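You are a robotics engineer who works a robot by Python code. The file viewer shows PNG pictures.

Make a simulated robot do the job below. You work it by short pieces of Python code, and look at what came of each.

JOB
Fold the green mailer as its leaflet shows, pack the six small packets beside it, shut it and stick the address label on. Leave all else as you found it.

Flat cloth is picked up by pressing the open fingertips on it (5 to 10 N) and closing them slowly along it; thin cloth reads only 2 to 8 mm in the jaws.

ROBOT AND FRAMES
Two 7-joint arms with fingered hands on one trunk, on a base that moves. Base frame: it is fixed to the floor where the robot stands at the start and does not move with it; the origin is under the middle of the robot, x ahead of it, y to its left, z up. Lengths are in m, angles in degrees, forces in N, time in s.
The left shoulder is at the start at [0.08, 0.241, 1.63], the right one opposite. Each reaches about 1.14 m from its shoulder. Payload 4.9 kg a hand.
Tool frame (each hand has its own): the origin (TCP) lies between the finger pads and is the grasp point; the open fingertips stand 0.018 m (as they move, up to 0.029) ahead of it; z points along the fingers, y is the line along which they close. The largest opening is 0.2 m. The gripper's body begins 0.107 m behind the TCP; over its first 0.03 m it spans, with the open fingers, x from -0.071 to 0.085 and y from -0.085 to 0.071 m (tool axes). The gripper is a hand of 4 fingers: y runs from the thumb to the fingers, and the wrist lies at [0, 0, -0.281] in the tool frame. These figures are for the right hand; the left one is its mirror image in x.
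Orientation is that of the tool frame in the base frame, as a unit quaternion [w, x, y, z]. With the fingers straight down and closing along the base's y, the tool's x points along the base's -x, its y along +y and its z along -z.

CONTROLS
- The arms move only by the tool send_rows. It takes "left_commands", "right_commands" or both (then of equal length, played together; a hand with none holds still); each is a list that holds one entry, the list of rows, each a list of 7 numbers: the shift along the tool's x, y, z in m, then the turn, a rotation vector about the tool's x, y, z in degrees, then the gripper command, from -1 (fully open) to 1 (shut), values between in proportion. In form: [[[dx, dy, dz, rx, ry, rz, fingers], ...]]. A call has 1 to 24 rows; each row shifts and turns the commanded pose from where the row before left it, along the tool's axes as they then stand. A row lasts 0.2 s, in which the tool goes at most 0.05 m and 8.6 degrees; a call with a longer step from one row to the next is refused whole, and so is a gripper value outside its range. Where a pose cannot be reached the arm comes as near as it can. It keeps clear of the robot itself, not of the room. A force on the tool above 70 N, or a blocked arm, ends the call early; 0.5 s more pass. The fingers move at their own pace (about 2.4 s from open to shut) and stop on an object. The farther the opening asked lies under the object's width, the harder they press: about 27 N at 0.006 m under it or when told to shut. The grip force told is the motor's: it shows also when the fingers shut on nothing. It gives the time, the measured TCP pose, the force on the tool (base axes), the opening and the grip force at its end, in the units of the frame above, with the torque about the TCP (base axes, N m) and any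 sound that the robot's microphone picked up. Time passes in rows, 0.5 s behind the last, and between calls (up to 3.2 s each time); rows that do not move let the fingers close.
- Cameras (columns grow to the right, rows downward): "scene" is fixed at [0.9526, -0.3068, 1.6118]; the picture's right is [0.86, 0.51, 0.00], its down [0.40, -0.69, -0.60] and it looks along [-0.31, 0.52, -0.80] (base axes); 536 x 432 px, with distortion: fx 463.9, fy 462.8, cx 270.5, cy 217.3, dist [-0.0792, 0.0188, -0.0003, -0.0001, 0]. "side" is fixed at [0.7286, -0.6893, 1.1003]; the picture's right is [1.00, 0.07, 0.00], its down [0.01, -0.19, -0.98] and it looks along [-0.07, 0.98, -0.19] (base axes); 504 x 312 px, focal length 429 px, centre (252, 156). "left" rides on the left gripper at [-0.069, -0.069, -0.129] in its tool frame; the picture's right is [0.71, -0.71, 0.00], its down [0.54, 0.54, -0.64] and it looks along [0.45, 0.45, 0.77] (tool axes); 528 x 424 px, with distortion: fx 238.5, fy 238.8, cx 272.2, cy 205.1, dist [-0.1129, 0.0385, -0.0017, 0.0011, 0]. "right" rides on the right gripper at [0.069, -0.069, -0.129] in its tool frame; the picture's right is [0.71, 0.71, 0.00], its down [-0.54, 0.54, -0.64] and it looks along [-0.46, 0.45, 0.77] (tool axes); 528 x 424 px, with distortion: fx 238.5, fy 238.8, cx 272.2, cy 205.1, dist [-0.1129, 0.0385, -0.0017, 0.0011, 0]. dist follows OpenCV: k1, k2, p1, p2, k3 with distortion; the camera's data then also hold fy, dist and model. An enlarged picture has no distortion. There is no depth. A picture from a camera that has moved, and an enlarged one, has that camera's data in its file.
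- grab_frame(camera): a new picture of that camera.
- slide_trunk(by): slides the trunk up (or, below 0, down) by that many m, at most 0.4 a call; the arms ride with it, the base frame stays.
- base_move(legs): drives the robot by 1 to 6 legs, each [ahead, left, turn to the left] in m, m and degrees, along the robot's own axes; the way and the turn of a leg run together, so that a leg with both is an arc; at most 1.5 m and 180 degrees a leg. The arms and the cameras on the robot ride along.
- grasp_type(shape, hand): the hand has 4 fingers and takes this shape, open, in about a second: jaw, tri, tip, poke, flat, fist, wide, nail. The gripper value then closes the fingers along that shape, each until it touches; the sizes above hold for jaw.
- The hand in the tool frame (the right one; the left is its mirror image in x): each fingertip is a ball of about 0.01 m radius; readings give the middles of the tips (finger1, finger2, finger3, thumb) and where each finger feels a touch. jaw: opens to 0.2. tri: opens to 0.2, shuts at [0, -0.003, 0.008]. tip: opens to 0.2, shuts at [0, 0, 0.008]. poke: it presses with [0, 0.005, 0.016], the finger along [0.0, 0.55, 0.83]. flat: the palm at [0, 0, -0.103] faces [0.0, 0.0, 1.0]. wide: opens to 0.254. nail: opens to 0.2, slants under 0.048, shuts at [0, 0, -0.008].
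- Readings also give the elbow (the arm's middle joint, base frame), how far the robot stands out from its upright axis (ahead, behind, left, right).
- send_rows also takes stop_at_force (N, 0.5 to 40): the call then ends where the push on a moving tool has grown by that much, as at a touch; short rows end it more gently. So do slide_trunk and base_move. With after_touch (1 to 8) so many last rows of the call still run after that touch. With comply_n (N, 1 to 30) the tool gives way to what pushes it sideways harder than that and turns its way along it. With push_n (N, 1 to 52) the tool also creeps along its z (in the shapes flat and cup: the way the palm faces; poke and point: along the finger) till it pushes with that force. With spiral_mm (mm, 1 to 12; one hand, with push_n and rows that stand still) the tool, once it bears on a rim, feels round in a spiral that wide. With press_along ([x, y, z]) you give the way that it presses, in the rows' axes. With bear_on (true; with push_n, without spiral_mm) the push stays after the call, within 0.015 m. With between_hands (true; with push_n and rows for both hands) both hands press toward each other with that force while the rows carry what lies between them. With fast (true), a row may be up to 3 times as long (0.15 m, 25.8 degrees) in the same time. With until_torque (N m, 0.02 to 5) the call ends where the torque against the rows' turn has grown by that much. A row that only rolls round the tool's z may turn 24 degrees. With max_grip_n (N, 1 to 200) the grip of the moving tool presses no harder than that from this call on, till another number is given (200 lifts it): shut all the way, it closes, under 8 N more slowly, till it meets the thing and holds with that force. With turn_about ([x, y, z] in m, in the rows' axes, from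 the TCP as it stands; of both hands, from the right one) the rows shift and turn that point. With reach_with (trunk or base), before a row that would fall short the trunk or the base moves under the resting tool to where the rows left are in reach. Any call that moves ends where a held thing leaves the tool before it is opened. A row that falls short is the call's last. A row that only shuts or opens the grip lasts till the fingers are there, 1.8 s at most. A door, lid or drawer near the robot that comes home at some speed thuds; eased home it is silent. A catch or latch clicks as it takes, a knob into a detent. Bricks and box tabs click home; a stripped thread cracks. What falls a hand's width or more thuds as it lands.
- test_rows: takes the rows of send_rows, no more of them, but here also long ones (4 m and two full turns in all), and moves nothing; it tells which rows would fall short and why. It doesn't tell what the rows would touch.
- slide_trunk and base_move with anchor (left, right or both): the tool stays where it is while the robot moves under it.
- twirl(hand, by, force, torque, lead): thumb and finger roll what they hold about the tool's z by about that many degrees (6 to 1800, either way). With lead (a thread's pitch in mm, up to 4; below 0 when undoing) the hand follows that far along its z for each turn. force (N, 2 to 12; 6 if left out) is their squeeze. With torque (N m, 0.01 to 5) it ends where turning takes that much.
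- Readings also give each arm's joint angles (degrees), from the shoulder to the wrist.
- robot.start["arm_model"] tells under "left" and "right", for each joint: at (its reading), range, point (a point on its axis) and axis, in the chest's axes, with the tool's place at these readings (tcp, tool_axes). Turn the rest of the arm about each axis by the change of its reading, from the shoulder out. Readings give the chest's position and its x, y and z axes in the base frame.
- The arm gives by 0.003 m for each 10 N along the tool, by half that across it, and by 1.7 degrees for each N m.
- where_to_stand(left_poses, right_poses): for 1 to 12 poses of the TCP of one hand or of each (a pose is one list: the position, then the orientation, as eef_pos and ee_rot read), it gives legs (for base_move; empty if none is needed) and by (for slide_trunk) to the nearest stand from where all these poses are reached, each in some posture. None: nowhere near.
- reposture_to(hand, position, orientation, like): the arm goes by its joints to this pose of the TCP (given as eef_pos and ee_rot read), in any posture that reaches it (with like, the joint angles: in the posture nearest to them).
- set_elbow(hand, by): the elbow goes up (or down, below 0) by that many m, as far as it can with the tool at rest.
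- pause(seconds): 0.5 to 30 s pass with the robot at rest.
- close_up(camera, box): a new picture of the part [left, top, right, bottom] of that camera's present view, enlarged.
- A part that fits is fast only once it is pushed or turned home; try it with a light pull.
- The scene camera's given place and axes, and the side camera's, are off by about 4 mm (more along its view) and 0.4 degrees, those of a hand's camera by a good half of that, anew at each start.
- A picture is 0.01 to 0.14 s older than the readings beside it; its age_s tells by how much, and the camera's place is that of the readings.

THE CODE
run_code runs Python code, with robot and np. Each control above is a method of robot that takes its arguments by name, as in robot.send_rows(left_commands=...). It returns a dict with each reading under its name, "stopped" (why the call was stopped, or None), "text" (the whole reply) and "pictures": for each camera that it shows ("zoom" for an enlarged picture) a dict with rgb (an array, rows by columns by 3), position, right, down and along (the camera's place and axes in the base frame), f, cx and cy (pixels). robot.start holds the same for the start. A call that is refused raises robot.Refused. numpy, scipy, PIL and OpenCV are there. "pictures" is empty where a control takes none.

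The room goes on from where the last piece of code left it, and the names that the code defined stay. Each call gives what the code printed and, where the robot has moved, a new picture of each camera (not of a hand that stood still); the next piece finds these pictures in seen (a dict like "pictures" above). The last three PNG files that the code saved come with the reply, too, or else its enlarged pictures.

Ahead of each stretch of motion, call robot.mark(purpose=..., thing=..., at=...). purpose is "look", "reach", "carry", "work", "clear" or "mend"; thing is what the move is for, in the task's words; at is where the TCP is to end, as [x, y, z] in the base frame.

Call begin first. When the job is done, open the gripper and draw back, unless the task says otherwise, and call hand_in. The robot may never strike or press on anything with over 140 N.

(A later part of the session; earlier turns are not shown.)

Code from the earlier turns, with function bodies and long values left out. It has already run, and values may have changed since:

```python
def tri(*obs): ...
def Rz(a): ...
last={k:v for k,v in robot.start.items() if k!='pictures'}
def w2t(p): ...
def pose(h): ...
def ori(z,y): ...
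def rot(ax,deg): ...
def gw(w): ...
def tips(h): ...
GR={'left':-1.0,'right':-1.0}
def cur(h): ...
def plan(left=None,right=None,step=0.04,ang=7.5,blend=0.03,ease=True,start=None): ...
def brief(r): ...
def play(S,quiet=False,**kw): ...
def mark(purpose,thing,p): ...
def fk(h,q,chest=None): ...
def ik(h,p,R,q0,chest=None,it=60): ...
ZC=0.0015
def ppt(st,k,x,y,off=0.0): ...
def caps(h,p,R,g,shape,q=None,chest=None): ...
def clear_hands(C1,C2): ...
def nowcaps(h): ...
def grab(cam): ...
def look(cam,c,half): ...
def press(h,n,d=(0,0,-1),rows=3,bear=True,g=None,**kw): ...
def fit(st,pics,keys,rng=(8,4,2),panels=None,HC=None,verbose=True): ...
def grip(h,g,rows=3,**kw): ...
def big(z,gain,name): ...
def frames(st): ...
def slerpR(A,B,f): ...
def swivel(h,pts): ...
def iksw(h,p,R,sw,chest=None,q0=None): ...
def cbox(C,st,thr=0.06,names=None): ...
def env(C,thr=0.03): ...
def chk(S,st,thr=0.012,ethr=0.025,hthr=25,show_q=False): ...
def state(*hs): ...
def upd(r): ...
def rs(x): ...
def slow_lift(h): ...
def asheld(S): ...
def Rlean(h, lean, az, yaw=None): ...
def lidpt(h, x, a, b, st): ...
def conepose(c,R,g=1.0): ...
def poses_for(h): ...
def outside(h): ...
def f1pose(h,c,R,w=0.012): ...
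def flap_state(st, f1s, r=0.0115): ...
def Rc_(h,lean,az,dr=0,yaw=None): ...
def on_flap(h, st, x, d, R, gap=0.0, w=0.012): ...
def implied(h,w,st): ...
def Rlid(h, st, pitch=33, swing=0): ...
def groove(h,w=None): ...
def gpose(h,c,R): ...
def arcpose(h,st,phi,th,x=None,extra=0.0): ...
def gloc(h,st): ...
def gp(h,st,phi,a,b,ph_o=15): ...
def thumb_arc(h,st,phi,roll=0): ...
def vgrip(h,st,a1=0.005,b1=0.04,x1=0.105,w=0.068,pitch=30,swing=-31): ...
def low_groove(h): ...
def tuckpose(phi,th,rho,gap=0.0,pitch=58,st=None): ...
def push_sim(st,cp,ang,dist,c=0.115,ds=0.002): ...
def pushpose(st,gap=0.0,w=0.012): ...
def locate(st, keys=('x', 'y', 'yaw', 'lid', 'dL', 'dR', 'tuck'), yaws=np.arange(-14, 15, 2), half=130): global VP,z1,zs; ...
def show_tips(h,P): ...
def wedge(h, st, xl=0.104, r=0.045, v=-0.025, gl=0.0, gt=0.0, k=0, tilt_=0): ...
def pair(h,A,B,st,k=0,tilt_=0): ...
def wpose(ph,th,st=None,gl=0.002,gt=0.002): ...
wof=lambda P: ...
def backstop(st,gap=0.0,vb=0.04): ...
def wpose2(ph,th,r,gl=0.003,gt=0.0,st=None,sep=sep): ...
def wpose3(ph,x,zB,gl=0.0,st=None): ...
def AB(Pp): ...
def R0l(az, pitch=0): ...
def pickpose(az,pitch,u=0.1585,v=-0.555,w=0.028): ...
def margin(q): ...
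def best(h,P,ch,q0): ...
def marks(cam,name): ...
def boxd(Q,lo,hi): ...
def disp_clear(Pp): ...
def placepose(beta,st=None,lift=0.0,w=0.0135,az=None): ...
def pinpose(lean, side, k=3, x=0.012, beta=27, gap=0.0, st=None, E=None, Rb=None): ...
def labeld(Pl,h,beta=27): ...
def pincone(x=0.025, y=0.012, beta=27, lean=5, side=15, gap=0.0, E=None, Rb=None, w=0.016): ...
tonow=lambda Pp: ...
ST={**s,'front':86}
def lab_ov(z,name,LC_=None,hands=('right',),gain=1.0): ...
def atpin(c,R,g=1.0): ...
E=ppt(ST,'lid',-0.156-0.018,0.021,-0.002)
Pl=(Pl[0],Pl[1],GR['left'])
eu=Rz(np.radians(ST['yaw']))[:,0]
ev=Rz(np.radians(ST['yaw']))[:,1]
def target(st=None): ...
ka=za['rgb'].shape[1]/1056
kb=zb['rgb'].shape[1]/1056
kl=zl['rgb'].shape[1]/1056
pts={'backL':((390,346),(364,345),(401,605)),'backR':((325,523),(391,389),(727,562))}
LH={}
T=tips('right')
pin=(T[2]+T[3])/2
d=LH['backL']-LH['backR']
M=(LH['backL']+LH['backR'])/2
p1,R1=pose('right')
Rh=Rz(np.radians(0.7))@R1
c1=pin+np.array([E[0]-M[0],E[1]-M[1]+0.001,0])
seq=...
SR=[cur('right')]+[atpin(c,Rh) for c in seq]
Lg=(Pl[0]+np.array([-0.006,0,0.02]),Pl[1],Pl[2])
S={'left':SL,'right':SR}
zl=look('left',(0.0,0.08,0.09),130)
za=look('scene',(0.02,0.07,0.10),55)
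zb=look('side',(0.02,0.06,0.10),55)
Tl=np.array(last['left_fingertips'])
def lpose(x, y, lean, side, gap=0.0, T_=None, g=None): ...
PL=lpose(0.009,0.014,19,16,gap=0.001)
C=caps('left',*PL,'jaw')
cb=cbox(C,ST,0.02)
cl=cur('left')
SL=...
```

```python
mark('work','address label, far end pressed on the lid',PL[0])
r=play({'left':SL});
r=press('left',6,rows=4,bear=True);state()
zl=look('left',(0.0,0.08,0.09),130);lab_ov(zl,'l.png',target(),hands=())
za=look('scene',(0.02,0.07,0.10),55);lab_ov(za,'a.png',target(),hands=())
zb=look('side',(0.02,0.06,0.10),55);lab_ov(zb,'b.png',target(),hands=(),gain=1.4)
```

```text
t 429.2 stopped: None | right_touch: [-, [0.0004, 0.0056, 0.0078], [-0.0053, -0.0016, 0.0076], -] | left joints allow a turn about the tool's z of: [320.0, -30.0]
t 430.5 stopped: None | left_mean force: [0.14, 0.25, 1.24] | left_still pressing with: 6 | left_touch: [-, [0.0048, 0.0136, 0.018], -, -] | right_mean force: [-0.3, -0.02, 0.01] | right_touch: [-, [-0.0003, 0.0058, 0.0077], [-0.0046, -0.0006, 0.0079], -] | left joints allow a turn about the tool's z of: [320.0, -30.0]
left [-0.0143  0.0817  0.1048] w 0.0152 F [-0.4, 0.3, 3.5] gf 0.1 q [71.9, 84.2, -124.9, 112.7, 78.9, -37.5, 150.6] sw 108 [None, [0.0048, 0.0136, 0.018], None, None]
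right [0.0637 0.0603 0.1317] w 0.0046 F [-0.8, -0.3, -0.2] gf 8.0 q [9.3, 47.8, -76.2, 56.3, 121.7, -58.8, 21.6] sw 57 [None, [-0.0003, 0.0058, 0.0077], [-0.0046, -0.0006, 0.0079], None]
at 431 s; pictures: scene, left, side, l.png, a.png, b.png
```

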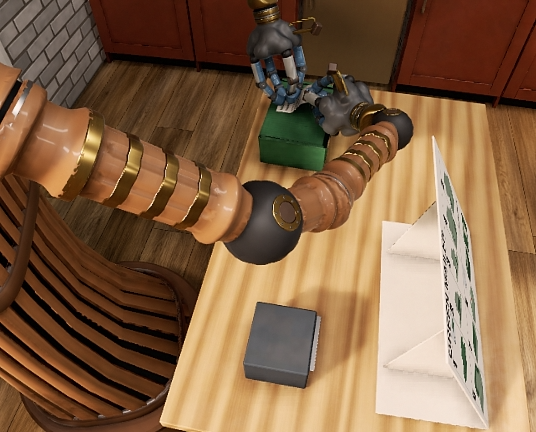

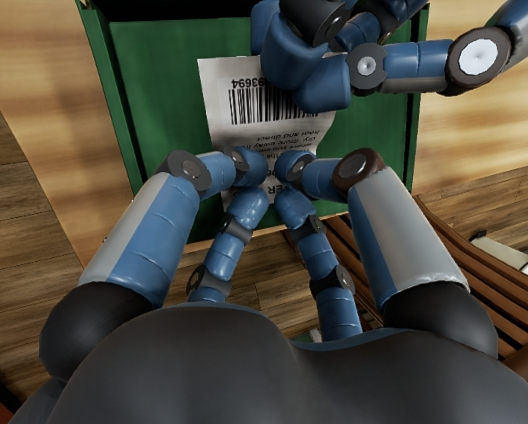

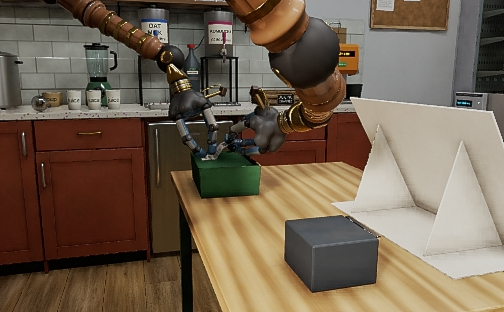

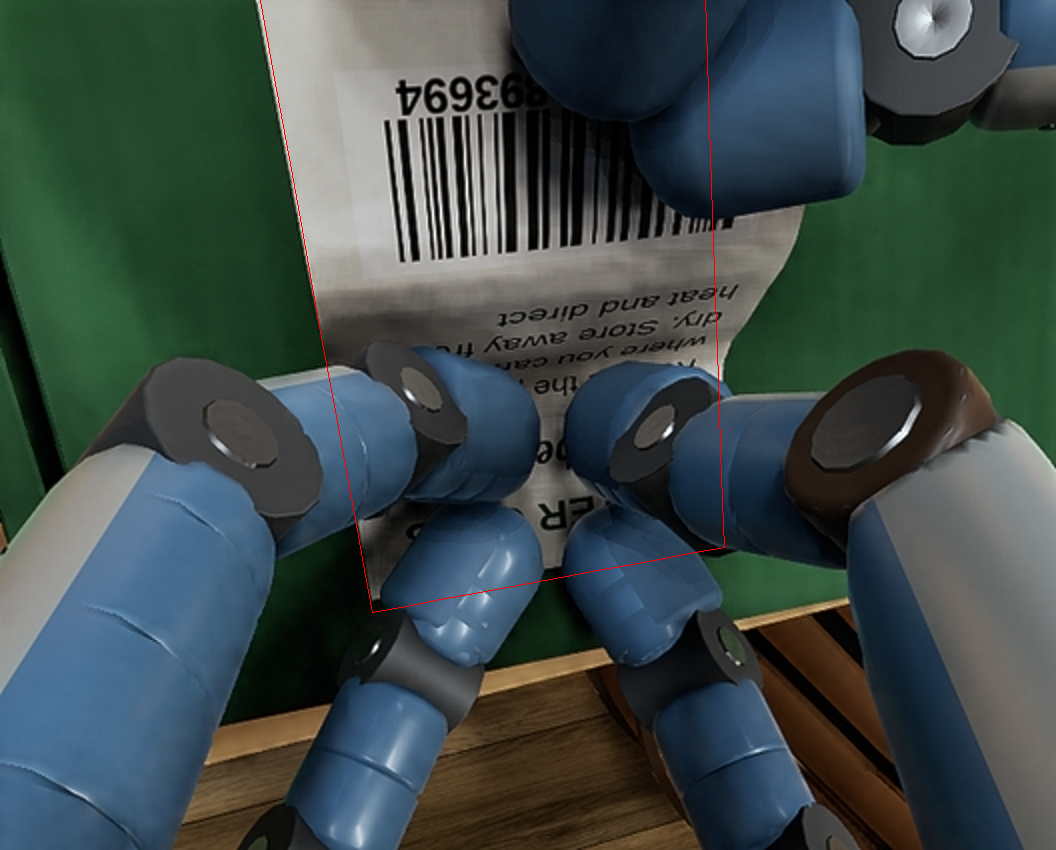

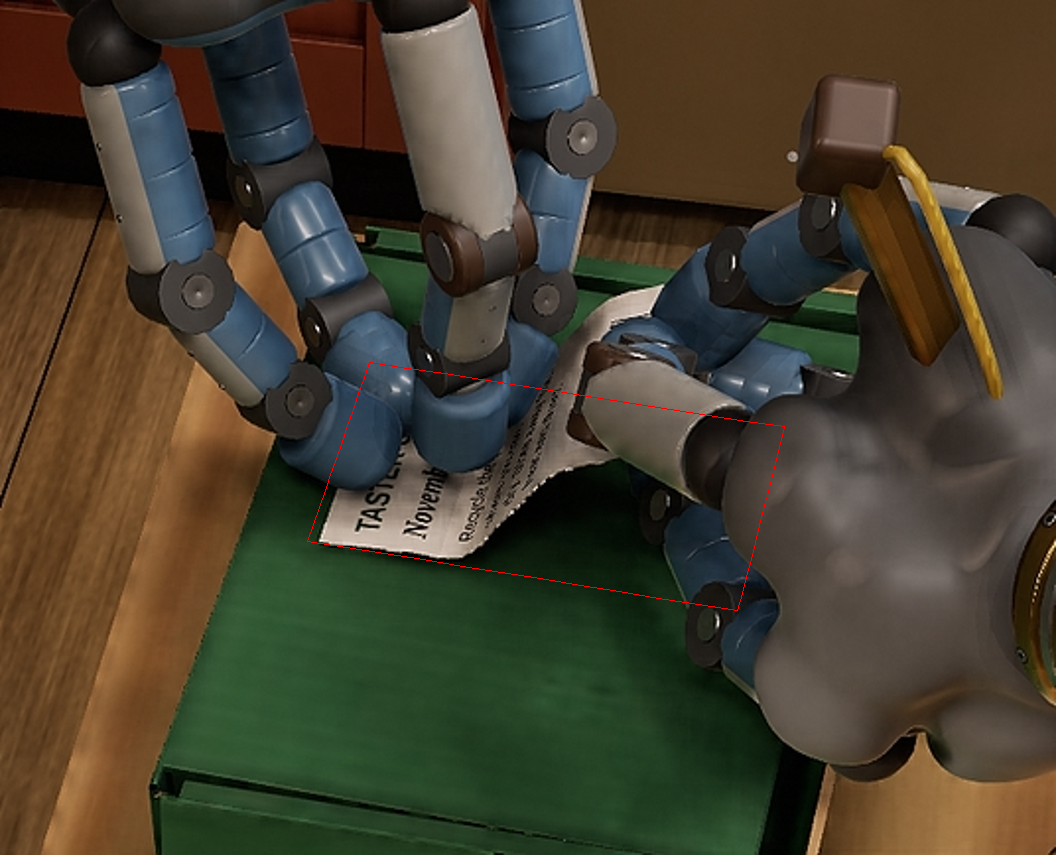

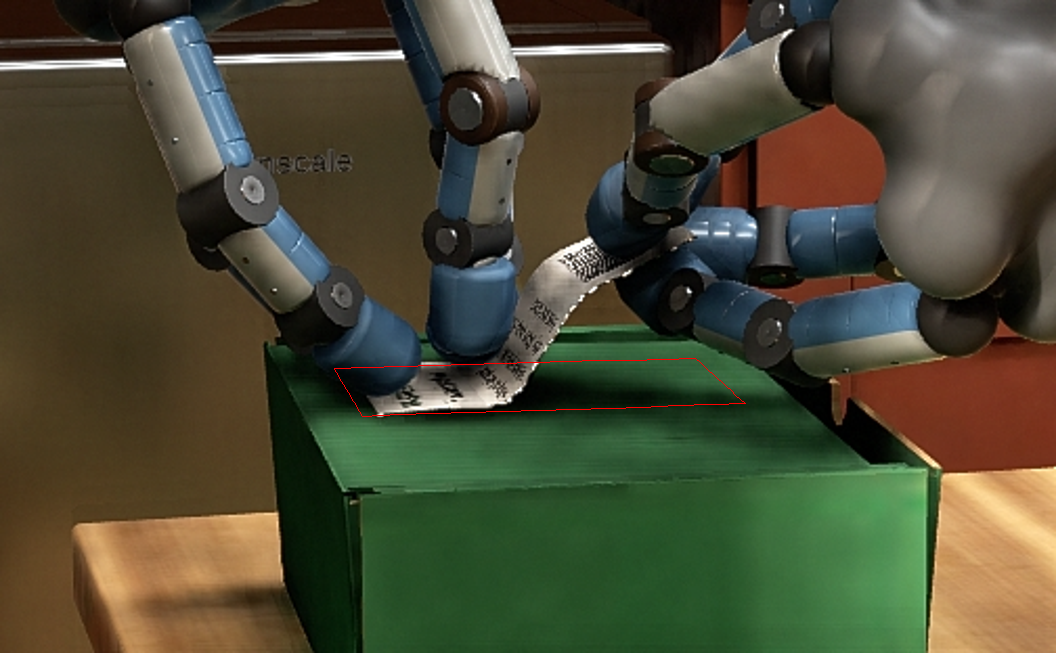

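```python
p,R=pose('right');gO=gw(0.030)
yw=lambda a:Rz(np.radians(a))@R
SR=[cur('right'),(p+[0,0,0.002],R,gO),(p+[0.001,-0.001,0.005],R,gO),(p+[0.002,-0.002,0.006],R,gO),(p+[0.003,-0.004,0.006],R,gO)]
S2=plan(right=[(p+[0.014,-0.03,0.007],yw(-7),gO),(p+[0.016,-0.075,0.012],yw(-16),gO),(p+[-0.04,-0.27,0.08],yw(-25),gw(0.07))],start={'right':SR[-1]},blend=0.015,step=0.028)
S={'right':SR+S2['right'][1:]};print(len(S['right']))
q=last['right_joint angles'];CL=nowcaps('left')
for i,Pp in enumerate(S['right']):
    q,e=ik('right',Pp[0],Pp[1],q,None,200);C=caps('right',*Pp,'jaw',q);cb=cbox(C,ST,0.03)
    print(i,q.round(),round(e,4),{k:cb[k] for k in sorted(cb,key=cb.get)[:2]},env(C,0.1),clear_hands(CL,C))
```

```text
17
0 [  8.  48. -75.  54. 122. -60.  21.] 0.0002 {'f3p:lid': 9, 'f3m:lid': 11} {'leaf': (40, 'fore')} (18, 'thm/thm')
1 [  8.  48. -76.  55. 122. -59.  21.] 0.0 {'f3p:lid': 0, 'f3m:lid': 2} {'leaf': (40, 'fore')} (7, 'thm/thd')
2 [  9.  48. -76.  55. 122. -59.  21.] 0.0 {'f3p:lid': 3, 'f3m:lid': 5} {'leaf': (37, 'fore')} (8, 'thm/thd')
3 [  9.  48. -76.  55. 122. -60.  21.] 0.0 {'f3p:lid': 3, 'f3m:lid': 5} {'leaf': (36, 'fore')} (9, 'thm/thd')
4 [  9.  48. -76.  55. 122. -60.  21.] 0.0 {'f3p:lid': 4, 'f3m:lid': 6} {'leaf': (34, 'fore')} (11, 'thm/thd')
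5 [ 14.  47. -78.  61. 120. -56.  25.] 0.0 {'f3p:lid': 4, 'f3m:lid': 6} {'leaf': (34, 'fore')} (19, 'thm/thd')
6 [ 23.  44. -82.  71. 115. -50.  31.] 0.0001 {'f3p:rR': 5, 'f3p:iR': 5} {'leaf': (47, 'fore')} (36, 'thm/thd')
7 [ 31.  42. -87.  79. 110. -45.  37.] 0.0001 {'f3p:sR': 9, 'f3p:rR': 9} {'leaf': (66, 'fore')} (52, 'thp/thd')
8 [ 38.  41. -91.  85. 106. -43.  41.] 0.0 {'f3m:sR': 18, 'f3m:rR': 18} {'leaf': (79, 'fore')} (69, 'thp/thd')
9 [ 43.  41. -95.  90. 104. -42.  44.] 0.0 {'f3m:sR': 29, 'f3d:sR': 29} {'leaf': (90, 'fore')} (87, 'thp/thd')
10 [ 49.  41. -99.  95. 102. -41.  47.] 0.0 {} {} (104, 'thp/f1d')
11 [  55.   42. -102.  100.  100.  -41.   49.] 0.0 {} {} (124, 'thp/f1d')
12 [  60.   43. -106.  104.   99.  -40.   51.] 0.0 {} {} (145, 'thp/f1d')
13 [  65.   44. -109.  108.   97.  -40.   53.] 0.0 {} {} (168, 'thp/f1d')
14 [  70.   45. -112.  112.   97.  -39.   54.] 0.0 {} {} (191, 'thp/f1d')
15 [  74.   47. -115.  116.   96.  -38.   55.] 0.0 {} {} (215, 'thp/f1d')
16 [  77.   48. -116.  117.   96.  -38.   55.] 0.0 {} {} (227, 'thp/f1d')
at 431 s; pictures: none, as the robot has not moved
```

```python
gO=gw(0.019)
mark('clear','address label',p+[-0.04,-0.27,0.08])
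r=grip('right',gO,rows=2);state()
print(last['right_fingertips'])
```

```text
t 432.2 stopped: None | left_mean force: [0.24, 0.54, 4.91] | left_still pressing with: 6 | left_touch: [-, [0.0035, 0.0162, 0.0172], -, -] | right_mean force: [-0.37, 0.41, -0.18] | right_touch: [-, [0.0033, 0.011, 0.0115], -, -] | right joints allow a turn about the tool's z of: [160.0, -190.0]
left [-0.0124  0.0826  0.1041] w 0.0152 F [0.6, -0.9, 6.3] gf 0.0 q [71.9, 84.1, -124.9, 112.5, 78.9, -37.4, 150.4] sw 107 [None, [0.0035, 0.0162, 0.0172], None, None]
right [0.0638 0.0602 0.1319] w 0.0194 F [0.2, 0.2, 0.0] gf 0.1 q [9.3, 47.8, -76.1, 56.3, 121.7, -58.8, 21.6] sw 57 [None, [0.0033, 0.011, 0.0115], None, None]
[[0.0205, -0.0001, 0.0086], [0.0005, 0.0194, 0.0078], [-0.0213, -0.0001, 0.0086], [0.0001, -0.0195, 0.0083]]
at 432 s; pictures: scene, right, side
```

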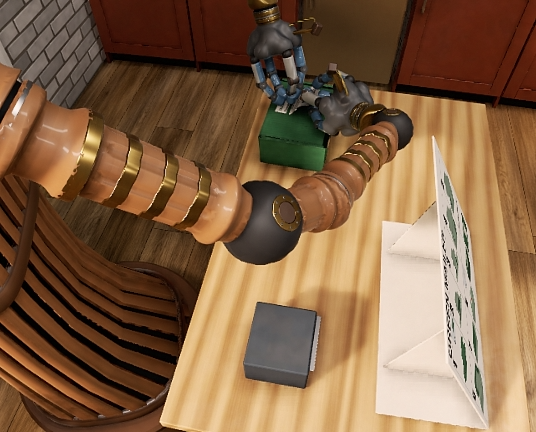

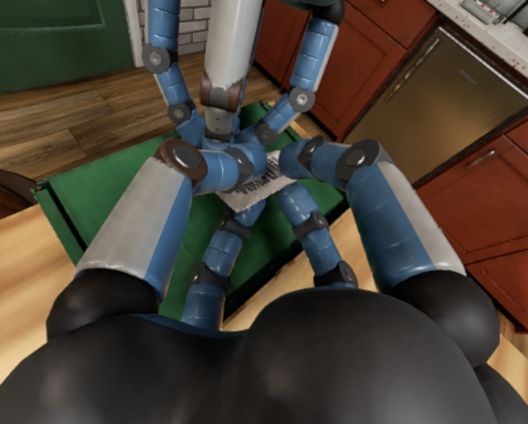

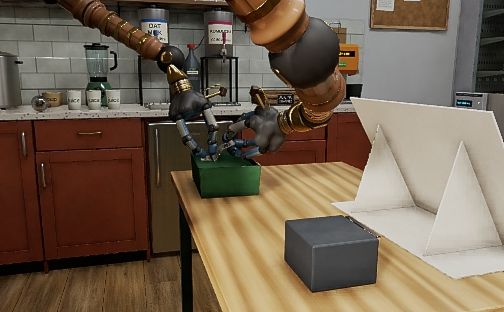

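```python
p,R=pose('right');yw=lambda a:Rz(np.radians(a))@R
S=plan(right=[(p+[0.008,-0.008,0.004],yw(-2),gO),(p+[0.018,-0.035,0.007],yw(-8),gO),(p+[0.016,-0.08,0.013],yw(-16),gO),(p+[-0.03,-0.25,0.08],yw(-25),gw(0.08))],blend=0.008,step=0.028,ang=5)
q=last['right_joint angles'];CL=nowcaps('left');bad=False
for i,Pp in enumerate(S['right']):
    q,e=ik('right',Pp[0],Pp[1],q,None,200);C=caps('right',*Pp,'jaw',q);cb=cbox(C,ST,0.03);ev_=env(C,0.2)
    if i<8:print(i,round(e,4),{k:cb[k] for k in sorted(cb,key=cb.get)[:1]},ev_,clear_hands(CL,C))
    bad|=ev_.get('leaf',(99,))[0]<25 or (len(cb)>0 and min(cb.values())<2)
if not bad:
    r=play(S);state()
    zl=look('left',(0.03,0.08,0.08),150);lab_ov(zl,'l.png',target(),hands=())
    za=look('scene',(0.02,0.07,0.09),55);lab_ov(za,'a.png',target(),hands=())
    zb=look('side',(0.02,0.06,0.09),55);lab_ov(zb,'b.png',target(),hands=(),gain=1.4)
```

```text
0 0.0002 {'f3p:lid': 2} {'leaf': (40, 'fore'), 'disp': (196, 'fore')} (9, 'thm/thd')
1 0.0 {'f3p:lid': 6} {'leaf': (33, 'fore'), 'disp': (187, 'fore')} (19, 'thm/thd')
2 0.0001 {'f3p:lid': 8} {'leaf': (38, 'fore'), 'disp': (167, 'fore')} (35, 'thm/thd')
3 0.0001 {'f3p:sR': 10} {'leaf': (56, 'fore'), 'disp': (154, 'fore')} (50, 'thp/thd')
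4 0.0 {'f3m:sR': 20} {'leaf': (75, 'fore'), 'disp': (142, 'fore')} (68, 'thp/thd')
5 0.0 {'f3m:sR': 29} {'leaf': (86, 'fore'), 'disp': (143, 'fore')} (85, 'thp/thd')
6 0.0 {} {'leaf': (98, 'fore'), 'disp': (148, 'fore')} (104, 'thp/f1d')
7 0.0 {} {'leaf': (111, 'fore'), 'disp': (151, 'fore')} (125, 'thp/f1d')
t 434.9 stopped: None | left_still pressing with: 6 | left_touch: [-, [0.006, 0.0169, 0.0187], -, -] | right joints allow a turn about the tool's z of: [160.0, -230.0]
left [-0.0114  0.0816  0.1063] w 0.0151 F [0.7, -1.1, 8.6] gf 0.1 q [71.8, 83.9, -124.8, 112.2, 79.4, -37.4, 150.0] sw 107 [None, [0.006, 0.0169, 0.0187], None, None]
right [ 0.0326 -0.1911  0.213 ] w 0.0789 F [-0.1, -0.4, -0.5] gf 0.1 q [71.7, 49.0, -114.8, 116.0, 95.9, -35.4, 57.3] sw 63 None
at 435 s; pictures: scene, right, side, l.png, a.png, b.png
```

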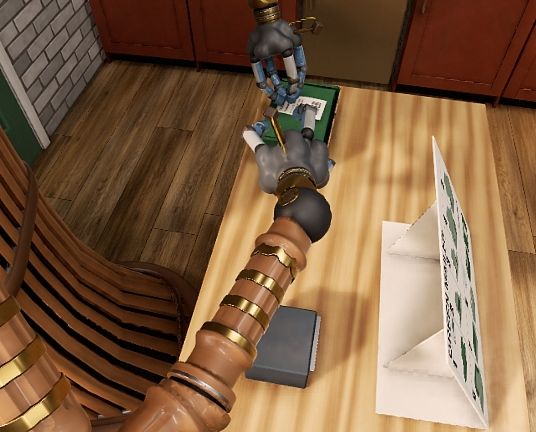

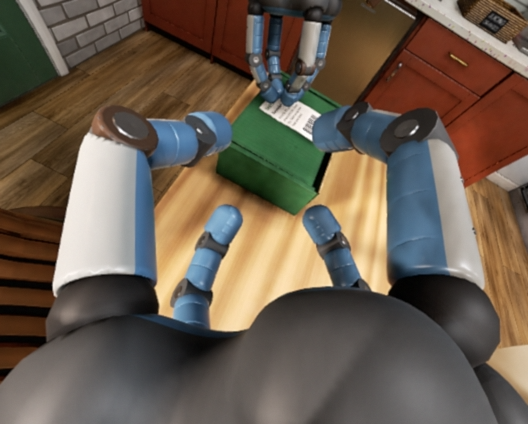

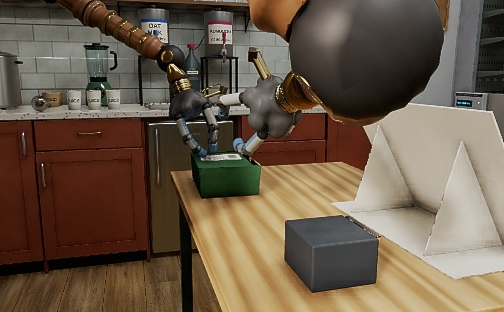

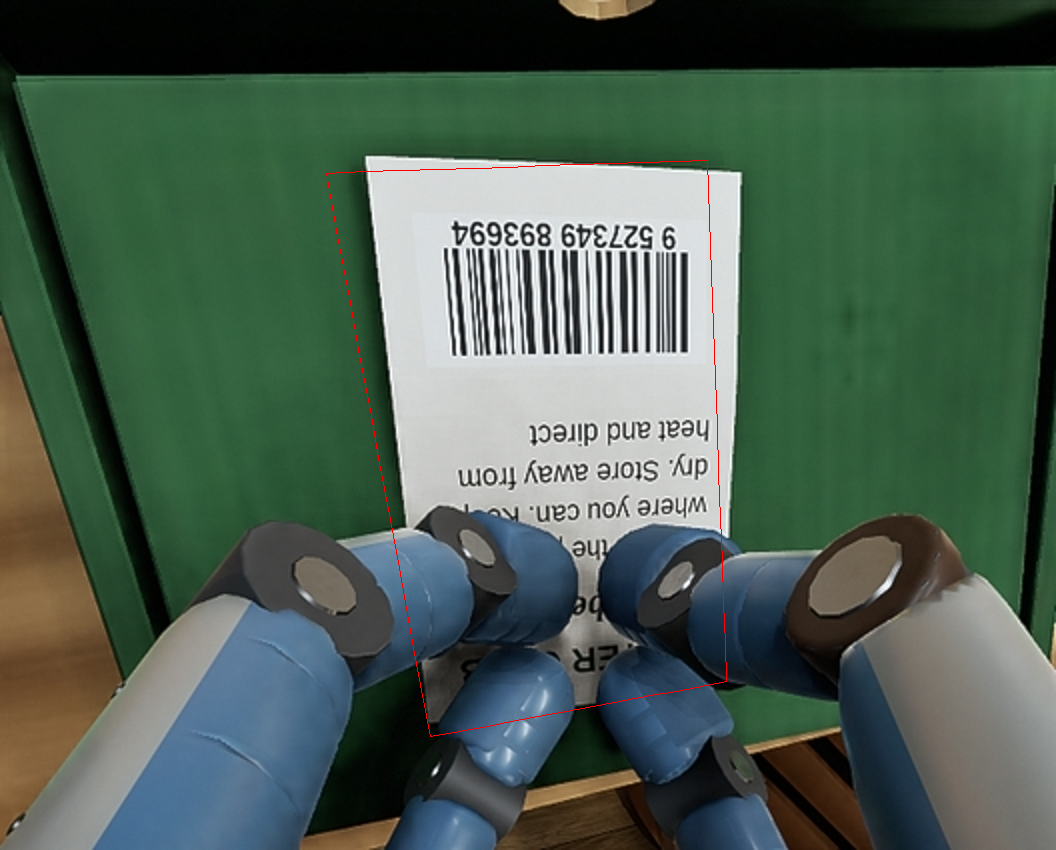

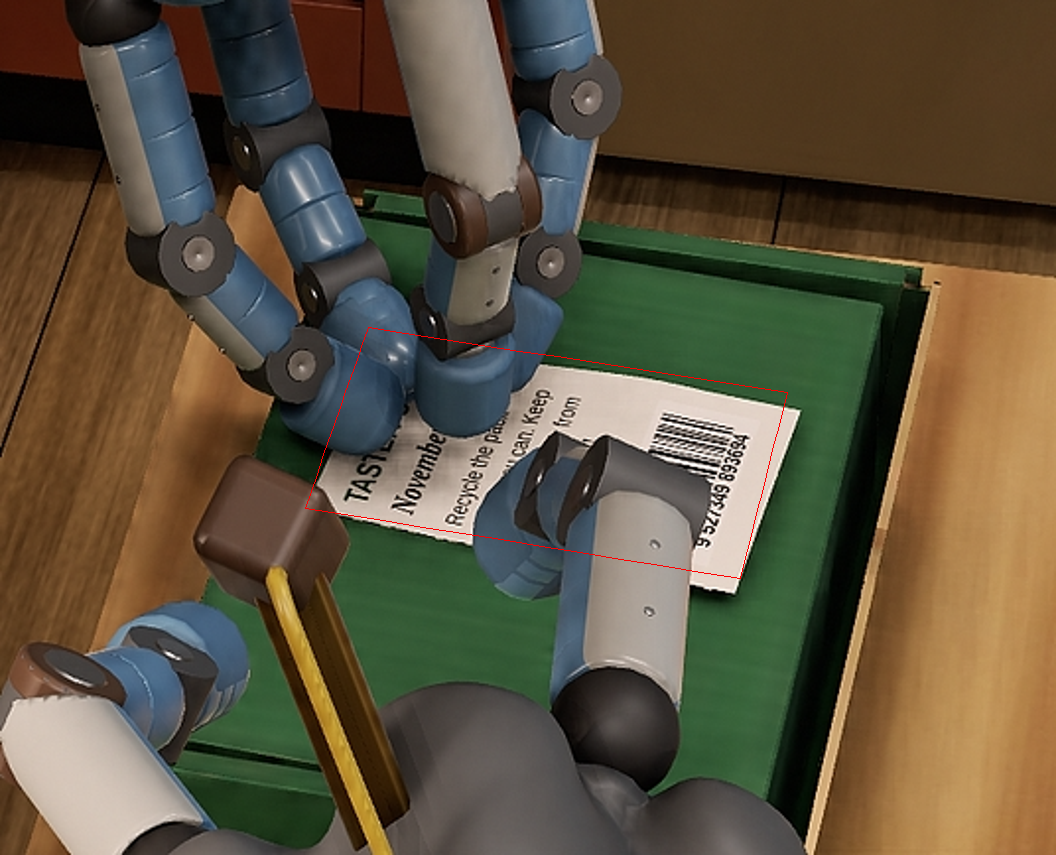

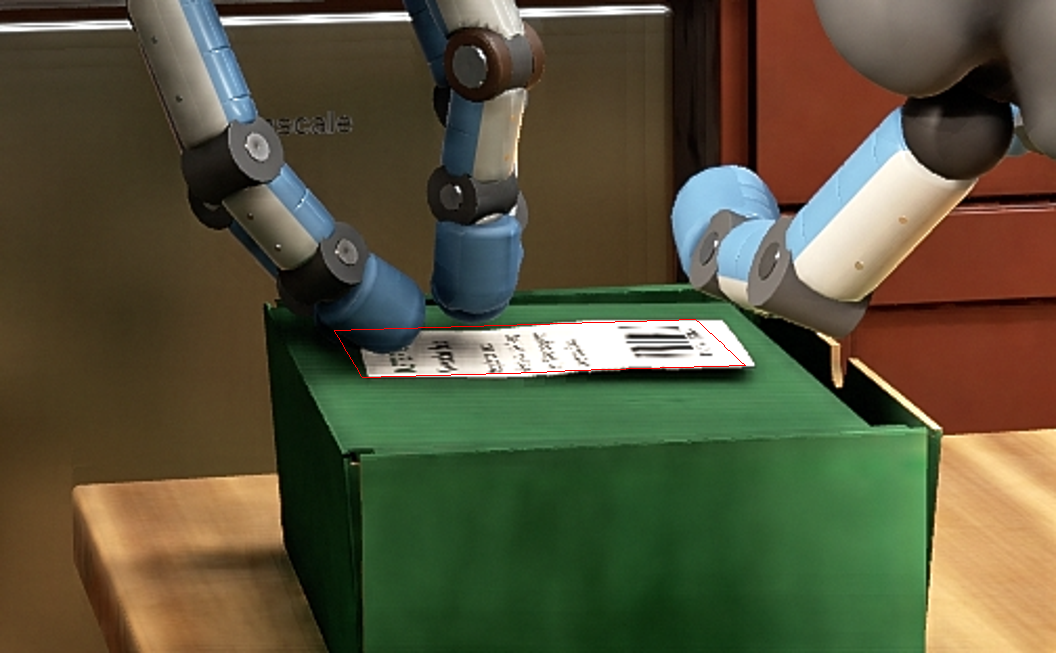

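```python
ka=za['rgb'].shape[1]/1056;kb=zb['rgb'].shape[1]/1056;kl=zl['rgb'].shape[1]/1056
s=fit(ST,[zl,za,zb,grab('right')],['x','y','yaw','lid'],rng=(4,2))
Rl,tl=frames(s)['lid']
for k,(a,b,c) in {'frontL':((801,410),(722,321),(365,156)),'frontR':((735,592),(755,366),(742,172))}.items():
    X,e=tri((za,a[0]*ka-0.5,a[1]*ka-0.5),(zb,b[0]*kb-0.5,b[1]*kb-0.5),(zl,c[0]*kl-0.5,c[1]*kl-0.5));X=w2t(X);Q=Rl.T@(X-tl);print(k,X.round(4),e,round(-Q[0]-0.156,4),round(Q[1],4),round(-(Q[2]-ZC),4))
def presspose(xc,yc=0.018,w=0.044,gap=0.0,dy=-3,st=None):
    st=st or s;c=ppt(st,'lid',-0.156-xc,yc,-0.0145-gap);Rl=frames(st)['lid'][0];n=Rl[:,2];n=n if n[2]<0 else -n
    R=rot([0,0,1],dy)@ori(n,-Rl[:,0])@rot([0,0,1],225);return (c-R[:,2]*0.008,R,gw(w))
q=last['left_joint angles']
for xc in(0.057,0.098):
    Pp=presspose(xc);qq,e=ik('left',Pp[0],Pp[1],q,None,300);print(qq.round(),e,swivel('left',fk('left',qq)[2]),show_tips('left',Pp))
    for sw in(60,80):print(iksw('left',Pp[0],Pp[1],sw,None,q)[0].round())
```

```text
{'x': 31.6, 'y': 54.8, 'yaw': -2.3, 'lid': 94.4} n 960 med 0.72
frontL [0.088  0.1035 0.0813] [0.0005, 0.0021, 0.0022] 0.1359 0.0509 0.0034
frontR [0.0795 0.028  0.0819] [0.0005, 0.0018, 0.002] 0.1305 -0.0249 0.0039
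[  51.   88. -125.  107.   78.  -58.  168.] 1.2503448276158204e-05 112.51432443717569 ({'f1': [0.033, 0.094, 0.093], 'f2': [-0.012, 0.098, 0.094], 'f3': [-0.017, 0.053, 0.094], 'th': [0.028, 0.049, 0.093]}, [0.013, 0.073, 0.383])
[ 66.  51. -95. 107.  51. -98. 150.]
[  62.   66. -106.  107.   63.  -84.  159.]
[  47.   88. -123.  100.   81.  -59.  166.] 3.5009438656047666e-05 111.84103006175101 ({'f1': [0.074, 0.093, 0.093], 'f2': [0.029, 0.097, 0.093], 'f3': [0.024, 0.052, 0.093], 'th': [0.069, 0.048, 0.093]}, [0.054, 0.072, 0.382])
[ 59.  51. -91. 100.  52. -97. 149.]
[  57.   66. -104.  100.   64.  -83.  158.]
at 435 s; pictures: none, as the robot has not moved
```

```python
P1=presspose(0.057,0.019,gap=0.002,dy=-6);cl=cur('left')
up=lambda Pp,h:(Pp[0]+np.array([0,0,h]),Pp[1],Pp[2])
S=plan(left=[(cl[0]+np.array([0.001,0,0.012]),slerpR(cl[1],P1[1],0.15),cl[2]),up(P1,0.012),P1],blend=0.005,step=0.015,ang=7)
print(len(S['left']))
q=last['left_joint angles']
for Pp in S['left']:
    q,e=ik('left',Pp[0],Pp[1],q,None,200);cb=cbox(caps('left',*Pp,'jaw'),s,0.03);print(q.round(),round(e,4),round(0.1*(1-Pp[2]),3),{k:cb[k] for k in sorted(cb,key=cb.get)[:1]})
mark('work','address label, pressed on',P1[0])
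r=play(S)
r=press('left',16,rows=7,bear=False);state('left');print(tips('left').round(4))
zl=look('left',(0.03,0.08,0.08),150);big(zl,1.2,'l.png')
zb=look('side',(0.02,0.06,0.09),55);big(zb,1.4,'b.png')
```

```text
7
[  71.   84. -125.  111.   80.  -38.  149.] 0.0001 0.016 {'f2d:lid': -1}
[  70.   85. -124.  112.   80.  -39.  152.] 0.0 0.016 {'f2d:lid': 6}
[  66.   87. -124.  112.   78.  -44.  157.] 0.0 0.022 {'f2d:lid': 12}
[  60.   89. -124.  111.   78.  -49.  161.] 0.0 0.03 {'f2d:lid': 13}
[  55.   90. -124.  109.   78.  -54.  164.] 0.0 0.038 {'f2d:lid': 15}
[  51.   90. -125.  107.   79.  -58.  165.] 0.0 0.044 {'f1d:lid': 12}
[  51.   89. -125.  107.   79.  -57.  165.] 0.0001 0.044 {'f1d:lid': 5}
t 436.6 stopped: None | left joints allow a turn about the tool's z of: [340.0, -10.0]
t 438.5 stopped: None | left_mean force: [-0.33, -0.66, 14.57] | left_touch: [-, [0.002, 0.0293, 0.0187], [0.0288, 0.0015, 0.0194], [0.002, -0.0338, 0.0188]] | right_mean force: [0.13, 0.0, -0.08] | left joints allow a turn about the tool's z of: [340.0, -10.0]
left [0.007  0.0756 0.0994] w 0.0449 F [-0.5, -1.2, 17.9] gf 0.1 q [53.9, 84.9, -121.6, 106.8, 75.3, -62.8, 164.4] sw 107 [None, [0.002, 0.0293, 0.0187], [0.0288, 0.0015, 0.0194], [0.002, -0.0338, 0.0188]]
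[[ 0.0316  0.0943  0.0907]
 [-0.0116  0.1011  0.0921]
 [-0.0175  0.0565  0.0916]
 [ 0.0261  0.0495  0.0909]]
at 438 s; pictures: scene, left, side, l.png, b.png
```

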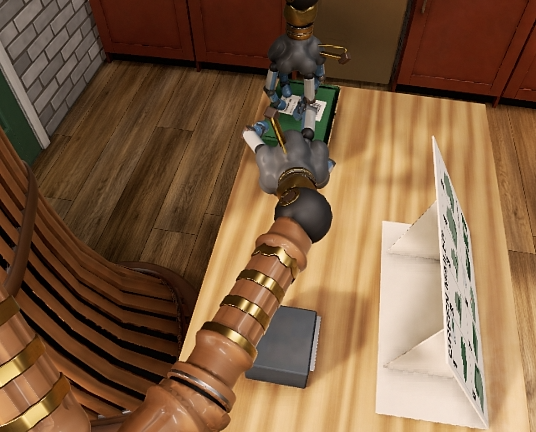

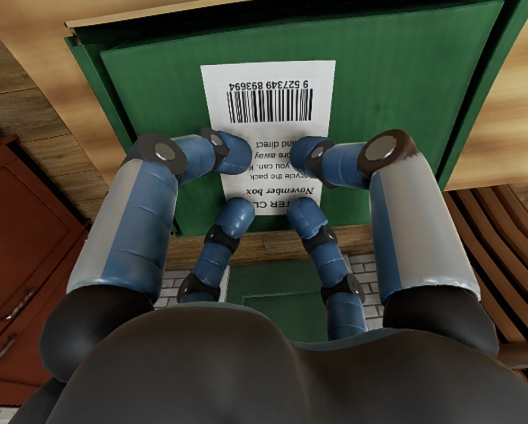

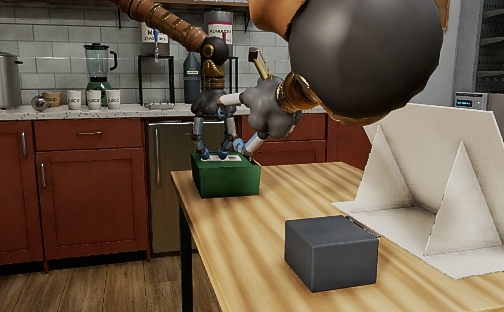

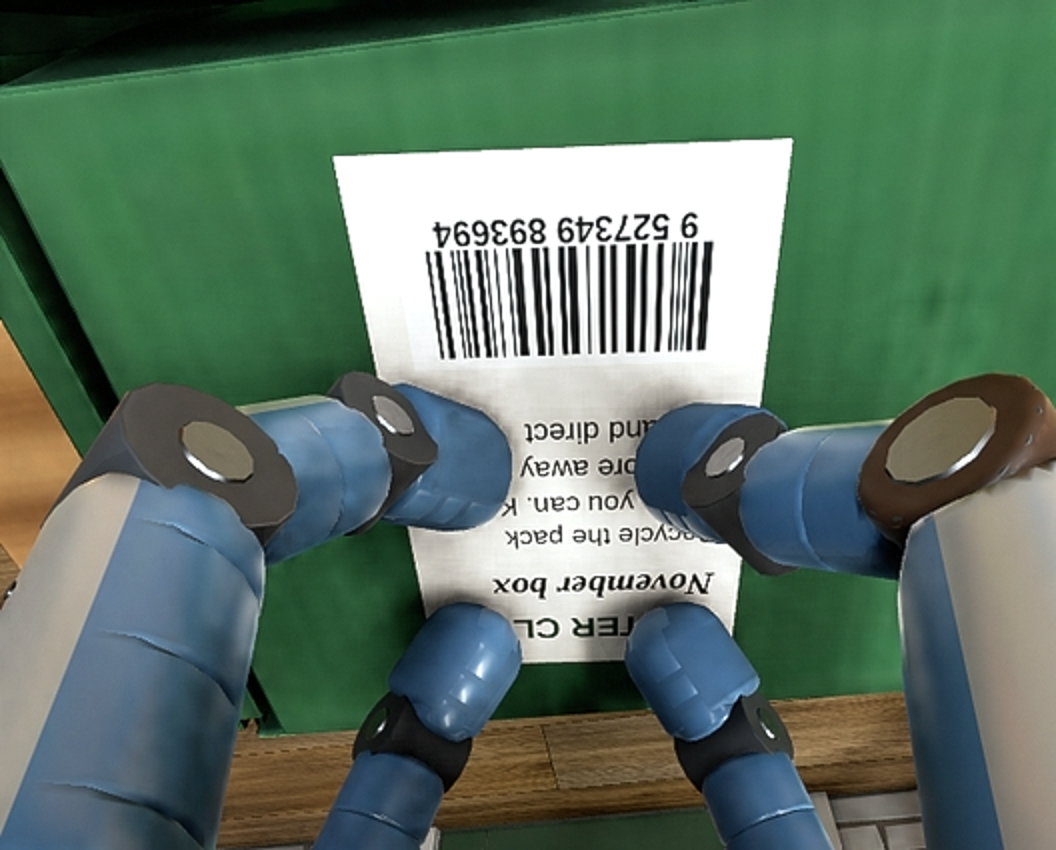

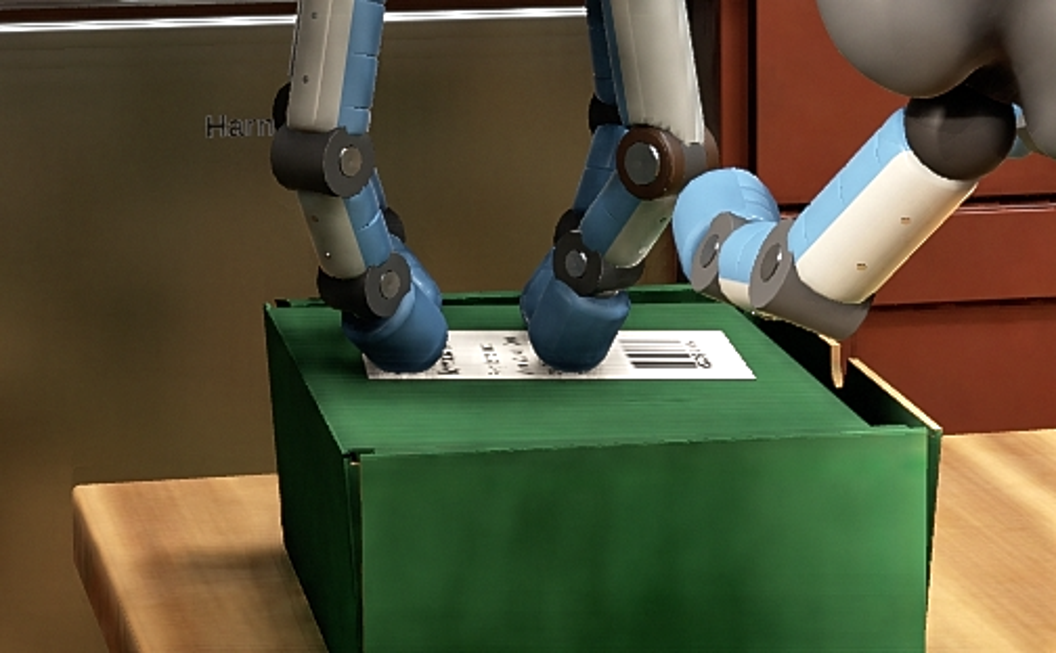

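```python
p,R=pose('left');g=GR['left'];R2=rot(ev,1.2)@R
d=Rz(np.radians(-6))[:,0]*0.041
S={'left':[(p,R,g),(p+[0,0,0.009],R,g),(p+d*0.25+[0,0,0.014],R,g),(p+d*0.75+[0,0,0.012],R2,g),(p+d+[0,0,0.007],R2,g),(p+d+[0,0,0.002],R2,g)]}
mark('work','address label, pressed on',p+d)
r=play(S)
r=press('left',15,rows=7,bear=False);state('left');print(tips('left').round(4))
zl=look('left',(0.03,0.08,0.08),150);big(zl,1.0,'l.png')
zb=look('side',(0.02,0.06,0.09),55);big(zb,1.4,'b.png')
```

```text
t 440.0 stopped: None | left_touch: [[-0.0293, -0.0017, 0.0191], -, [0.0302, -0.0019, 0.02], [-0.0052, -0.0328, 0.0186]] | left joints allow a turn about the tool's z of: [330.0, -10.0]
t 441.9 stopped: None | left_mean force: [-0.66, -1.07, 14.19] | left_touch: [[-0.0292, -0.0013, 0.019], [-0.003, 0.0281, 0.0192], [0.0296, -0.0007, 0.0181], [-0.0015, -0.033, 0.019]] | right_mean force: [0.13, 0.09, -0.1] | left joints allow a turn about the tool's z of: [330.0, -10.0]
left [0.0467 0.07   0.0981] w 0.0449 F [-1.1, -1.4, 14.8] gf 0.1 q [49.2, 83.7, -119.5, 100.3, 78.4, -64.3, 161.8] sw 106 [[-0.0292, -0.0013, 0.019], [-0.003, 0.0281, 0.0192], [0.0296, -0.0007, 0.0181], [-0.0015, -0.033, 0.019]]
[[0.0712 0.0886 0.0892]
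 [0.0277 0.0946 0.0914]
 [0.0203 0.0504 0.0909]
 [0.065  0.0454 0.0889]]
at 442 s; pictures: scene, left, side, l.png, b.png
```

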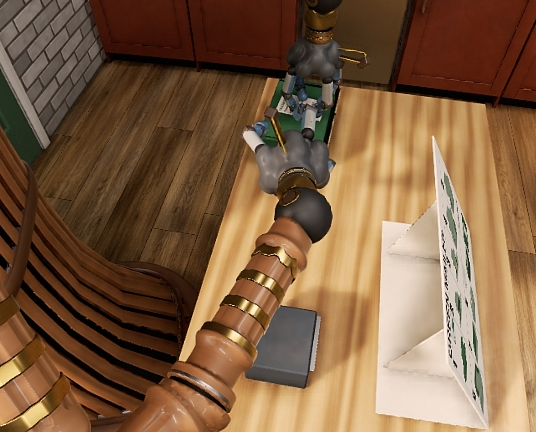

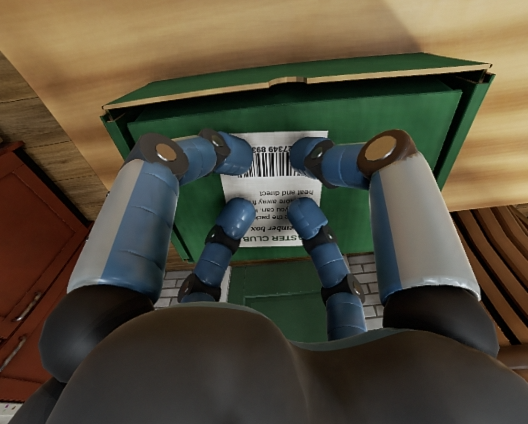

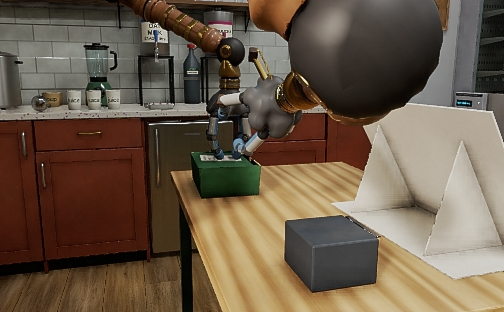

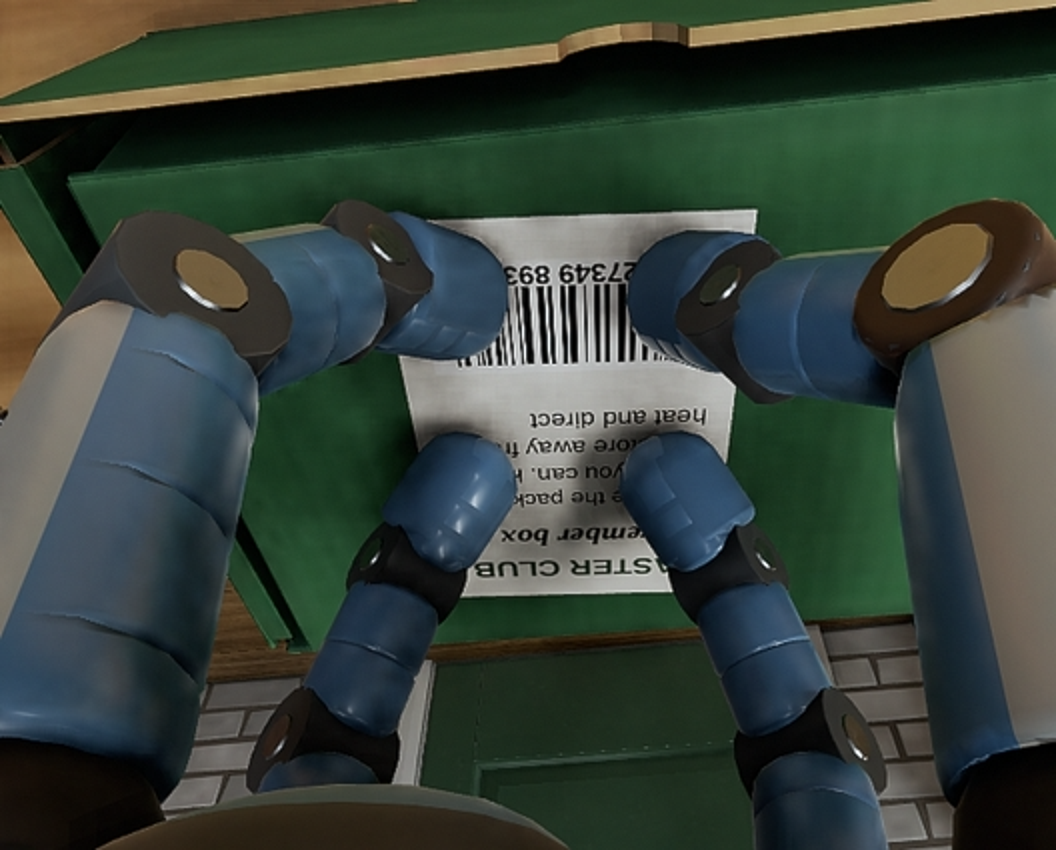

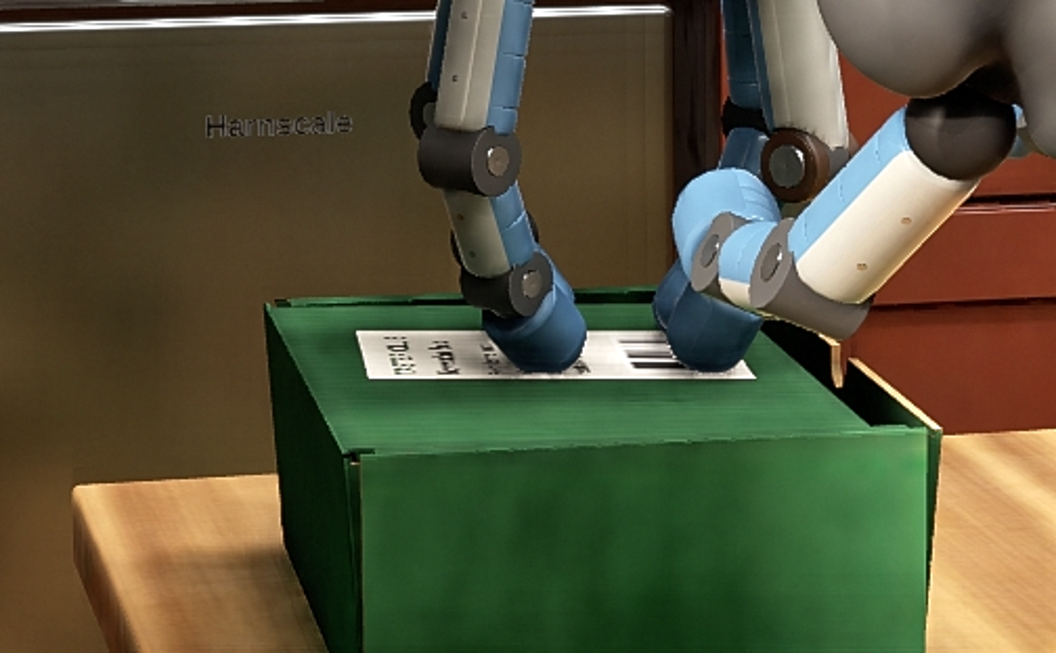

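```python
zl0=zl;p0,R0=pose('left')
dn=[float(a) for a in R0.T@np.array([0,0,-1.])];g=GR['left']
st_=R0.T@np.array([0,0.0017,0]);rv=R0.T@np.array([0,0,1.2])
rows=[[0,0,0,0,0,0,g]]*3+[[*map(float,st_),*map(float,rv),g]]*3
mark('work','address label, hold check',p0+[0,0.005,0.003])
r=upd(robot.send_rows(left_commands=[rows],push_n=2,press_along=dn));brief(r);state('left')
zl=look('left',(0.03,0.08,0.08),150);big(zl,1.0,'l.png')
zb=look('side',(0.02,0.06,0.09),55);big(zb,1.4,'b.png')
s2=fit(s,[zl,look('scene',(0.02,0.07,0.06),70),zb,grab('right')],['x','y','yaw','lid'],rng=(6,3))
```

```text
t 443.6 stopped: None | left_touch: [[-0.0317, -0.0019, 0.0202], -, -, -] | left joints allow a turn about the tool's z of: [330.0, -10.0]
left [0.0471 0.0765 0.0995] w 0.0447 F [-0.5, 0.6, 1.5] gf 0.1 q [50.0, 83.5, -119.1, 100.6, 78.0, -64.7, 165.1] sw 106 [[-0.0317, -0.0019, 0.0202], None, None, None]
{'x': 31.6, 'y': 54.6, 'yaw': -1.9, 'lid': 94.2} n 1000 med 0.87
at 444 s; pictures: scene, left, side, l.png, b.png
```

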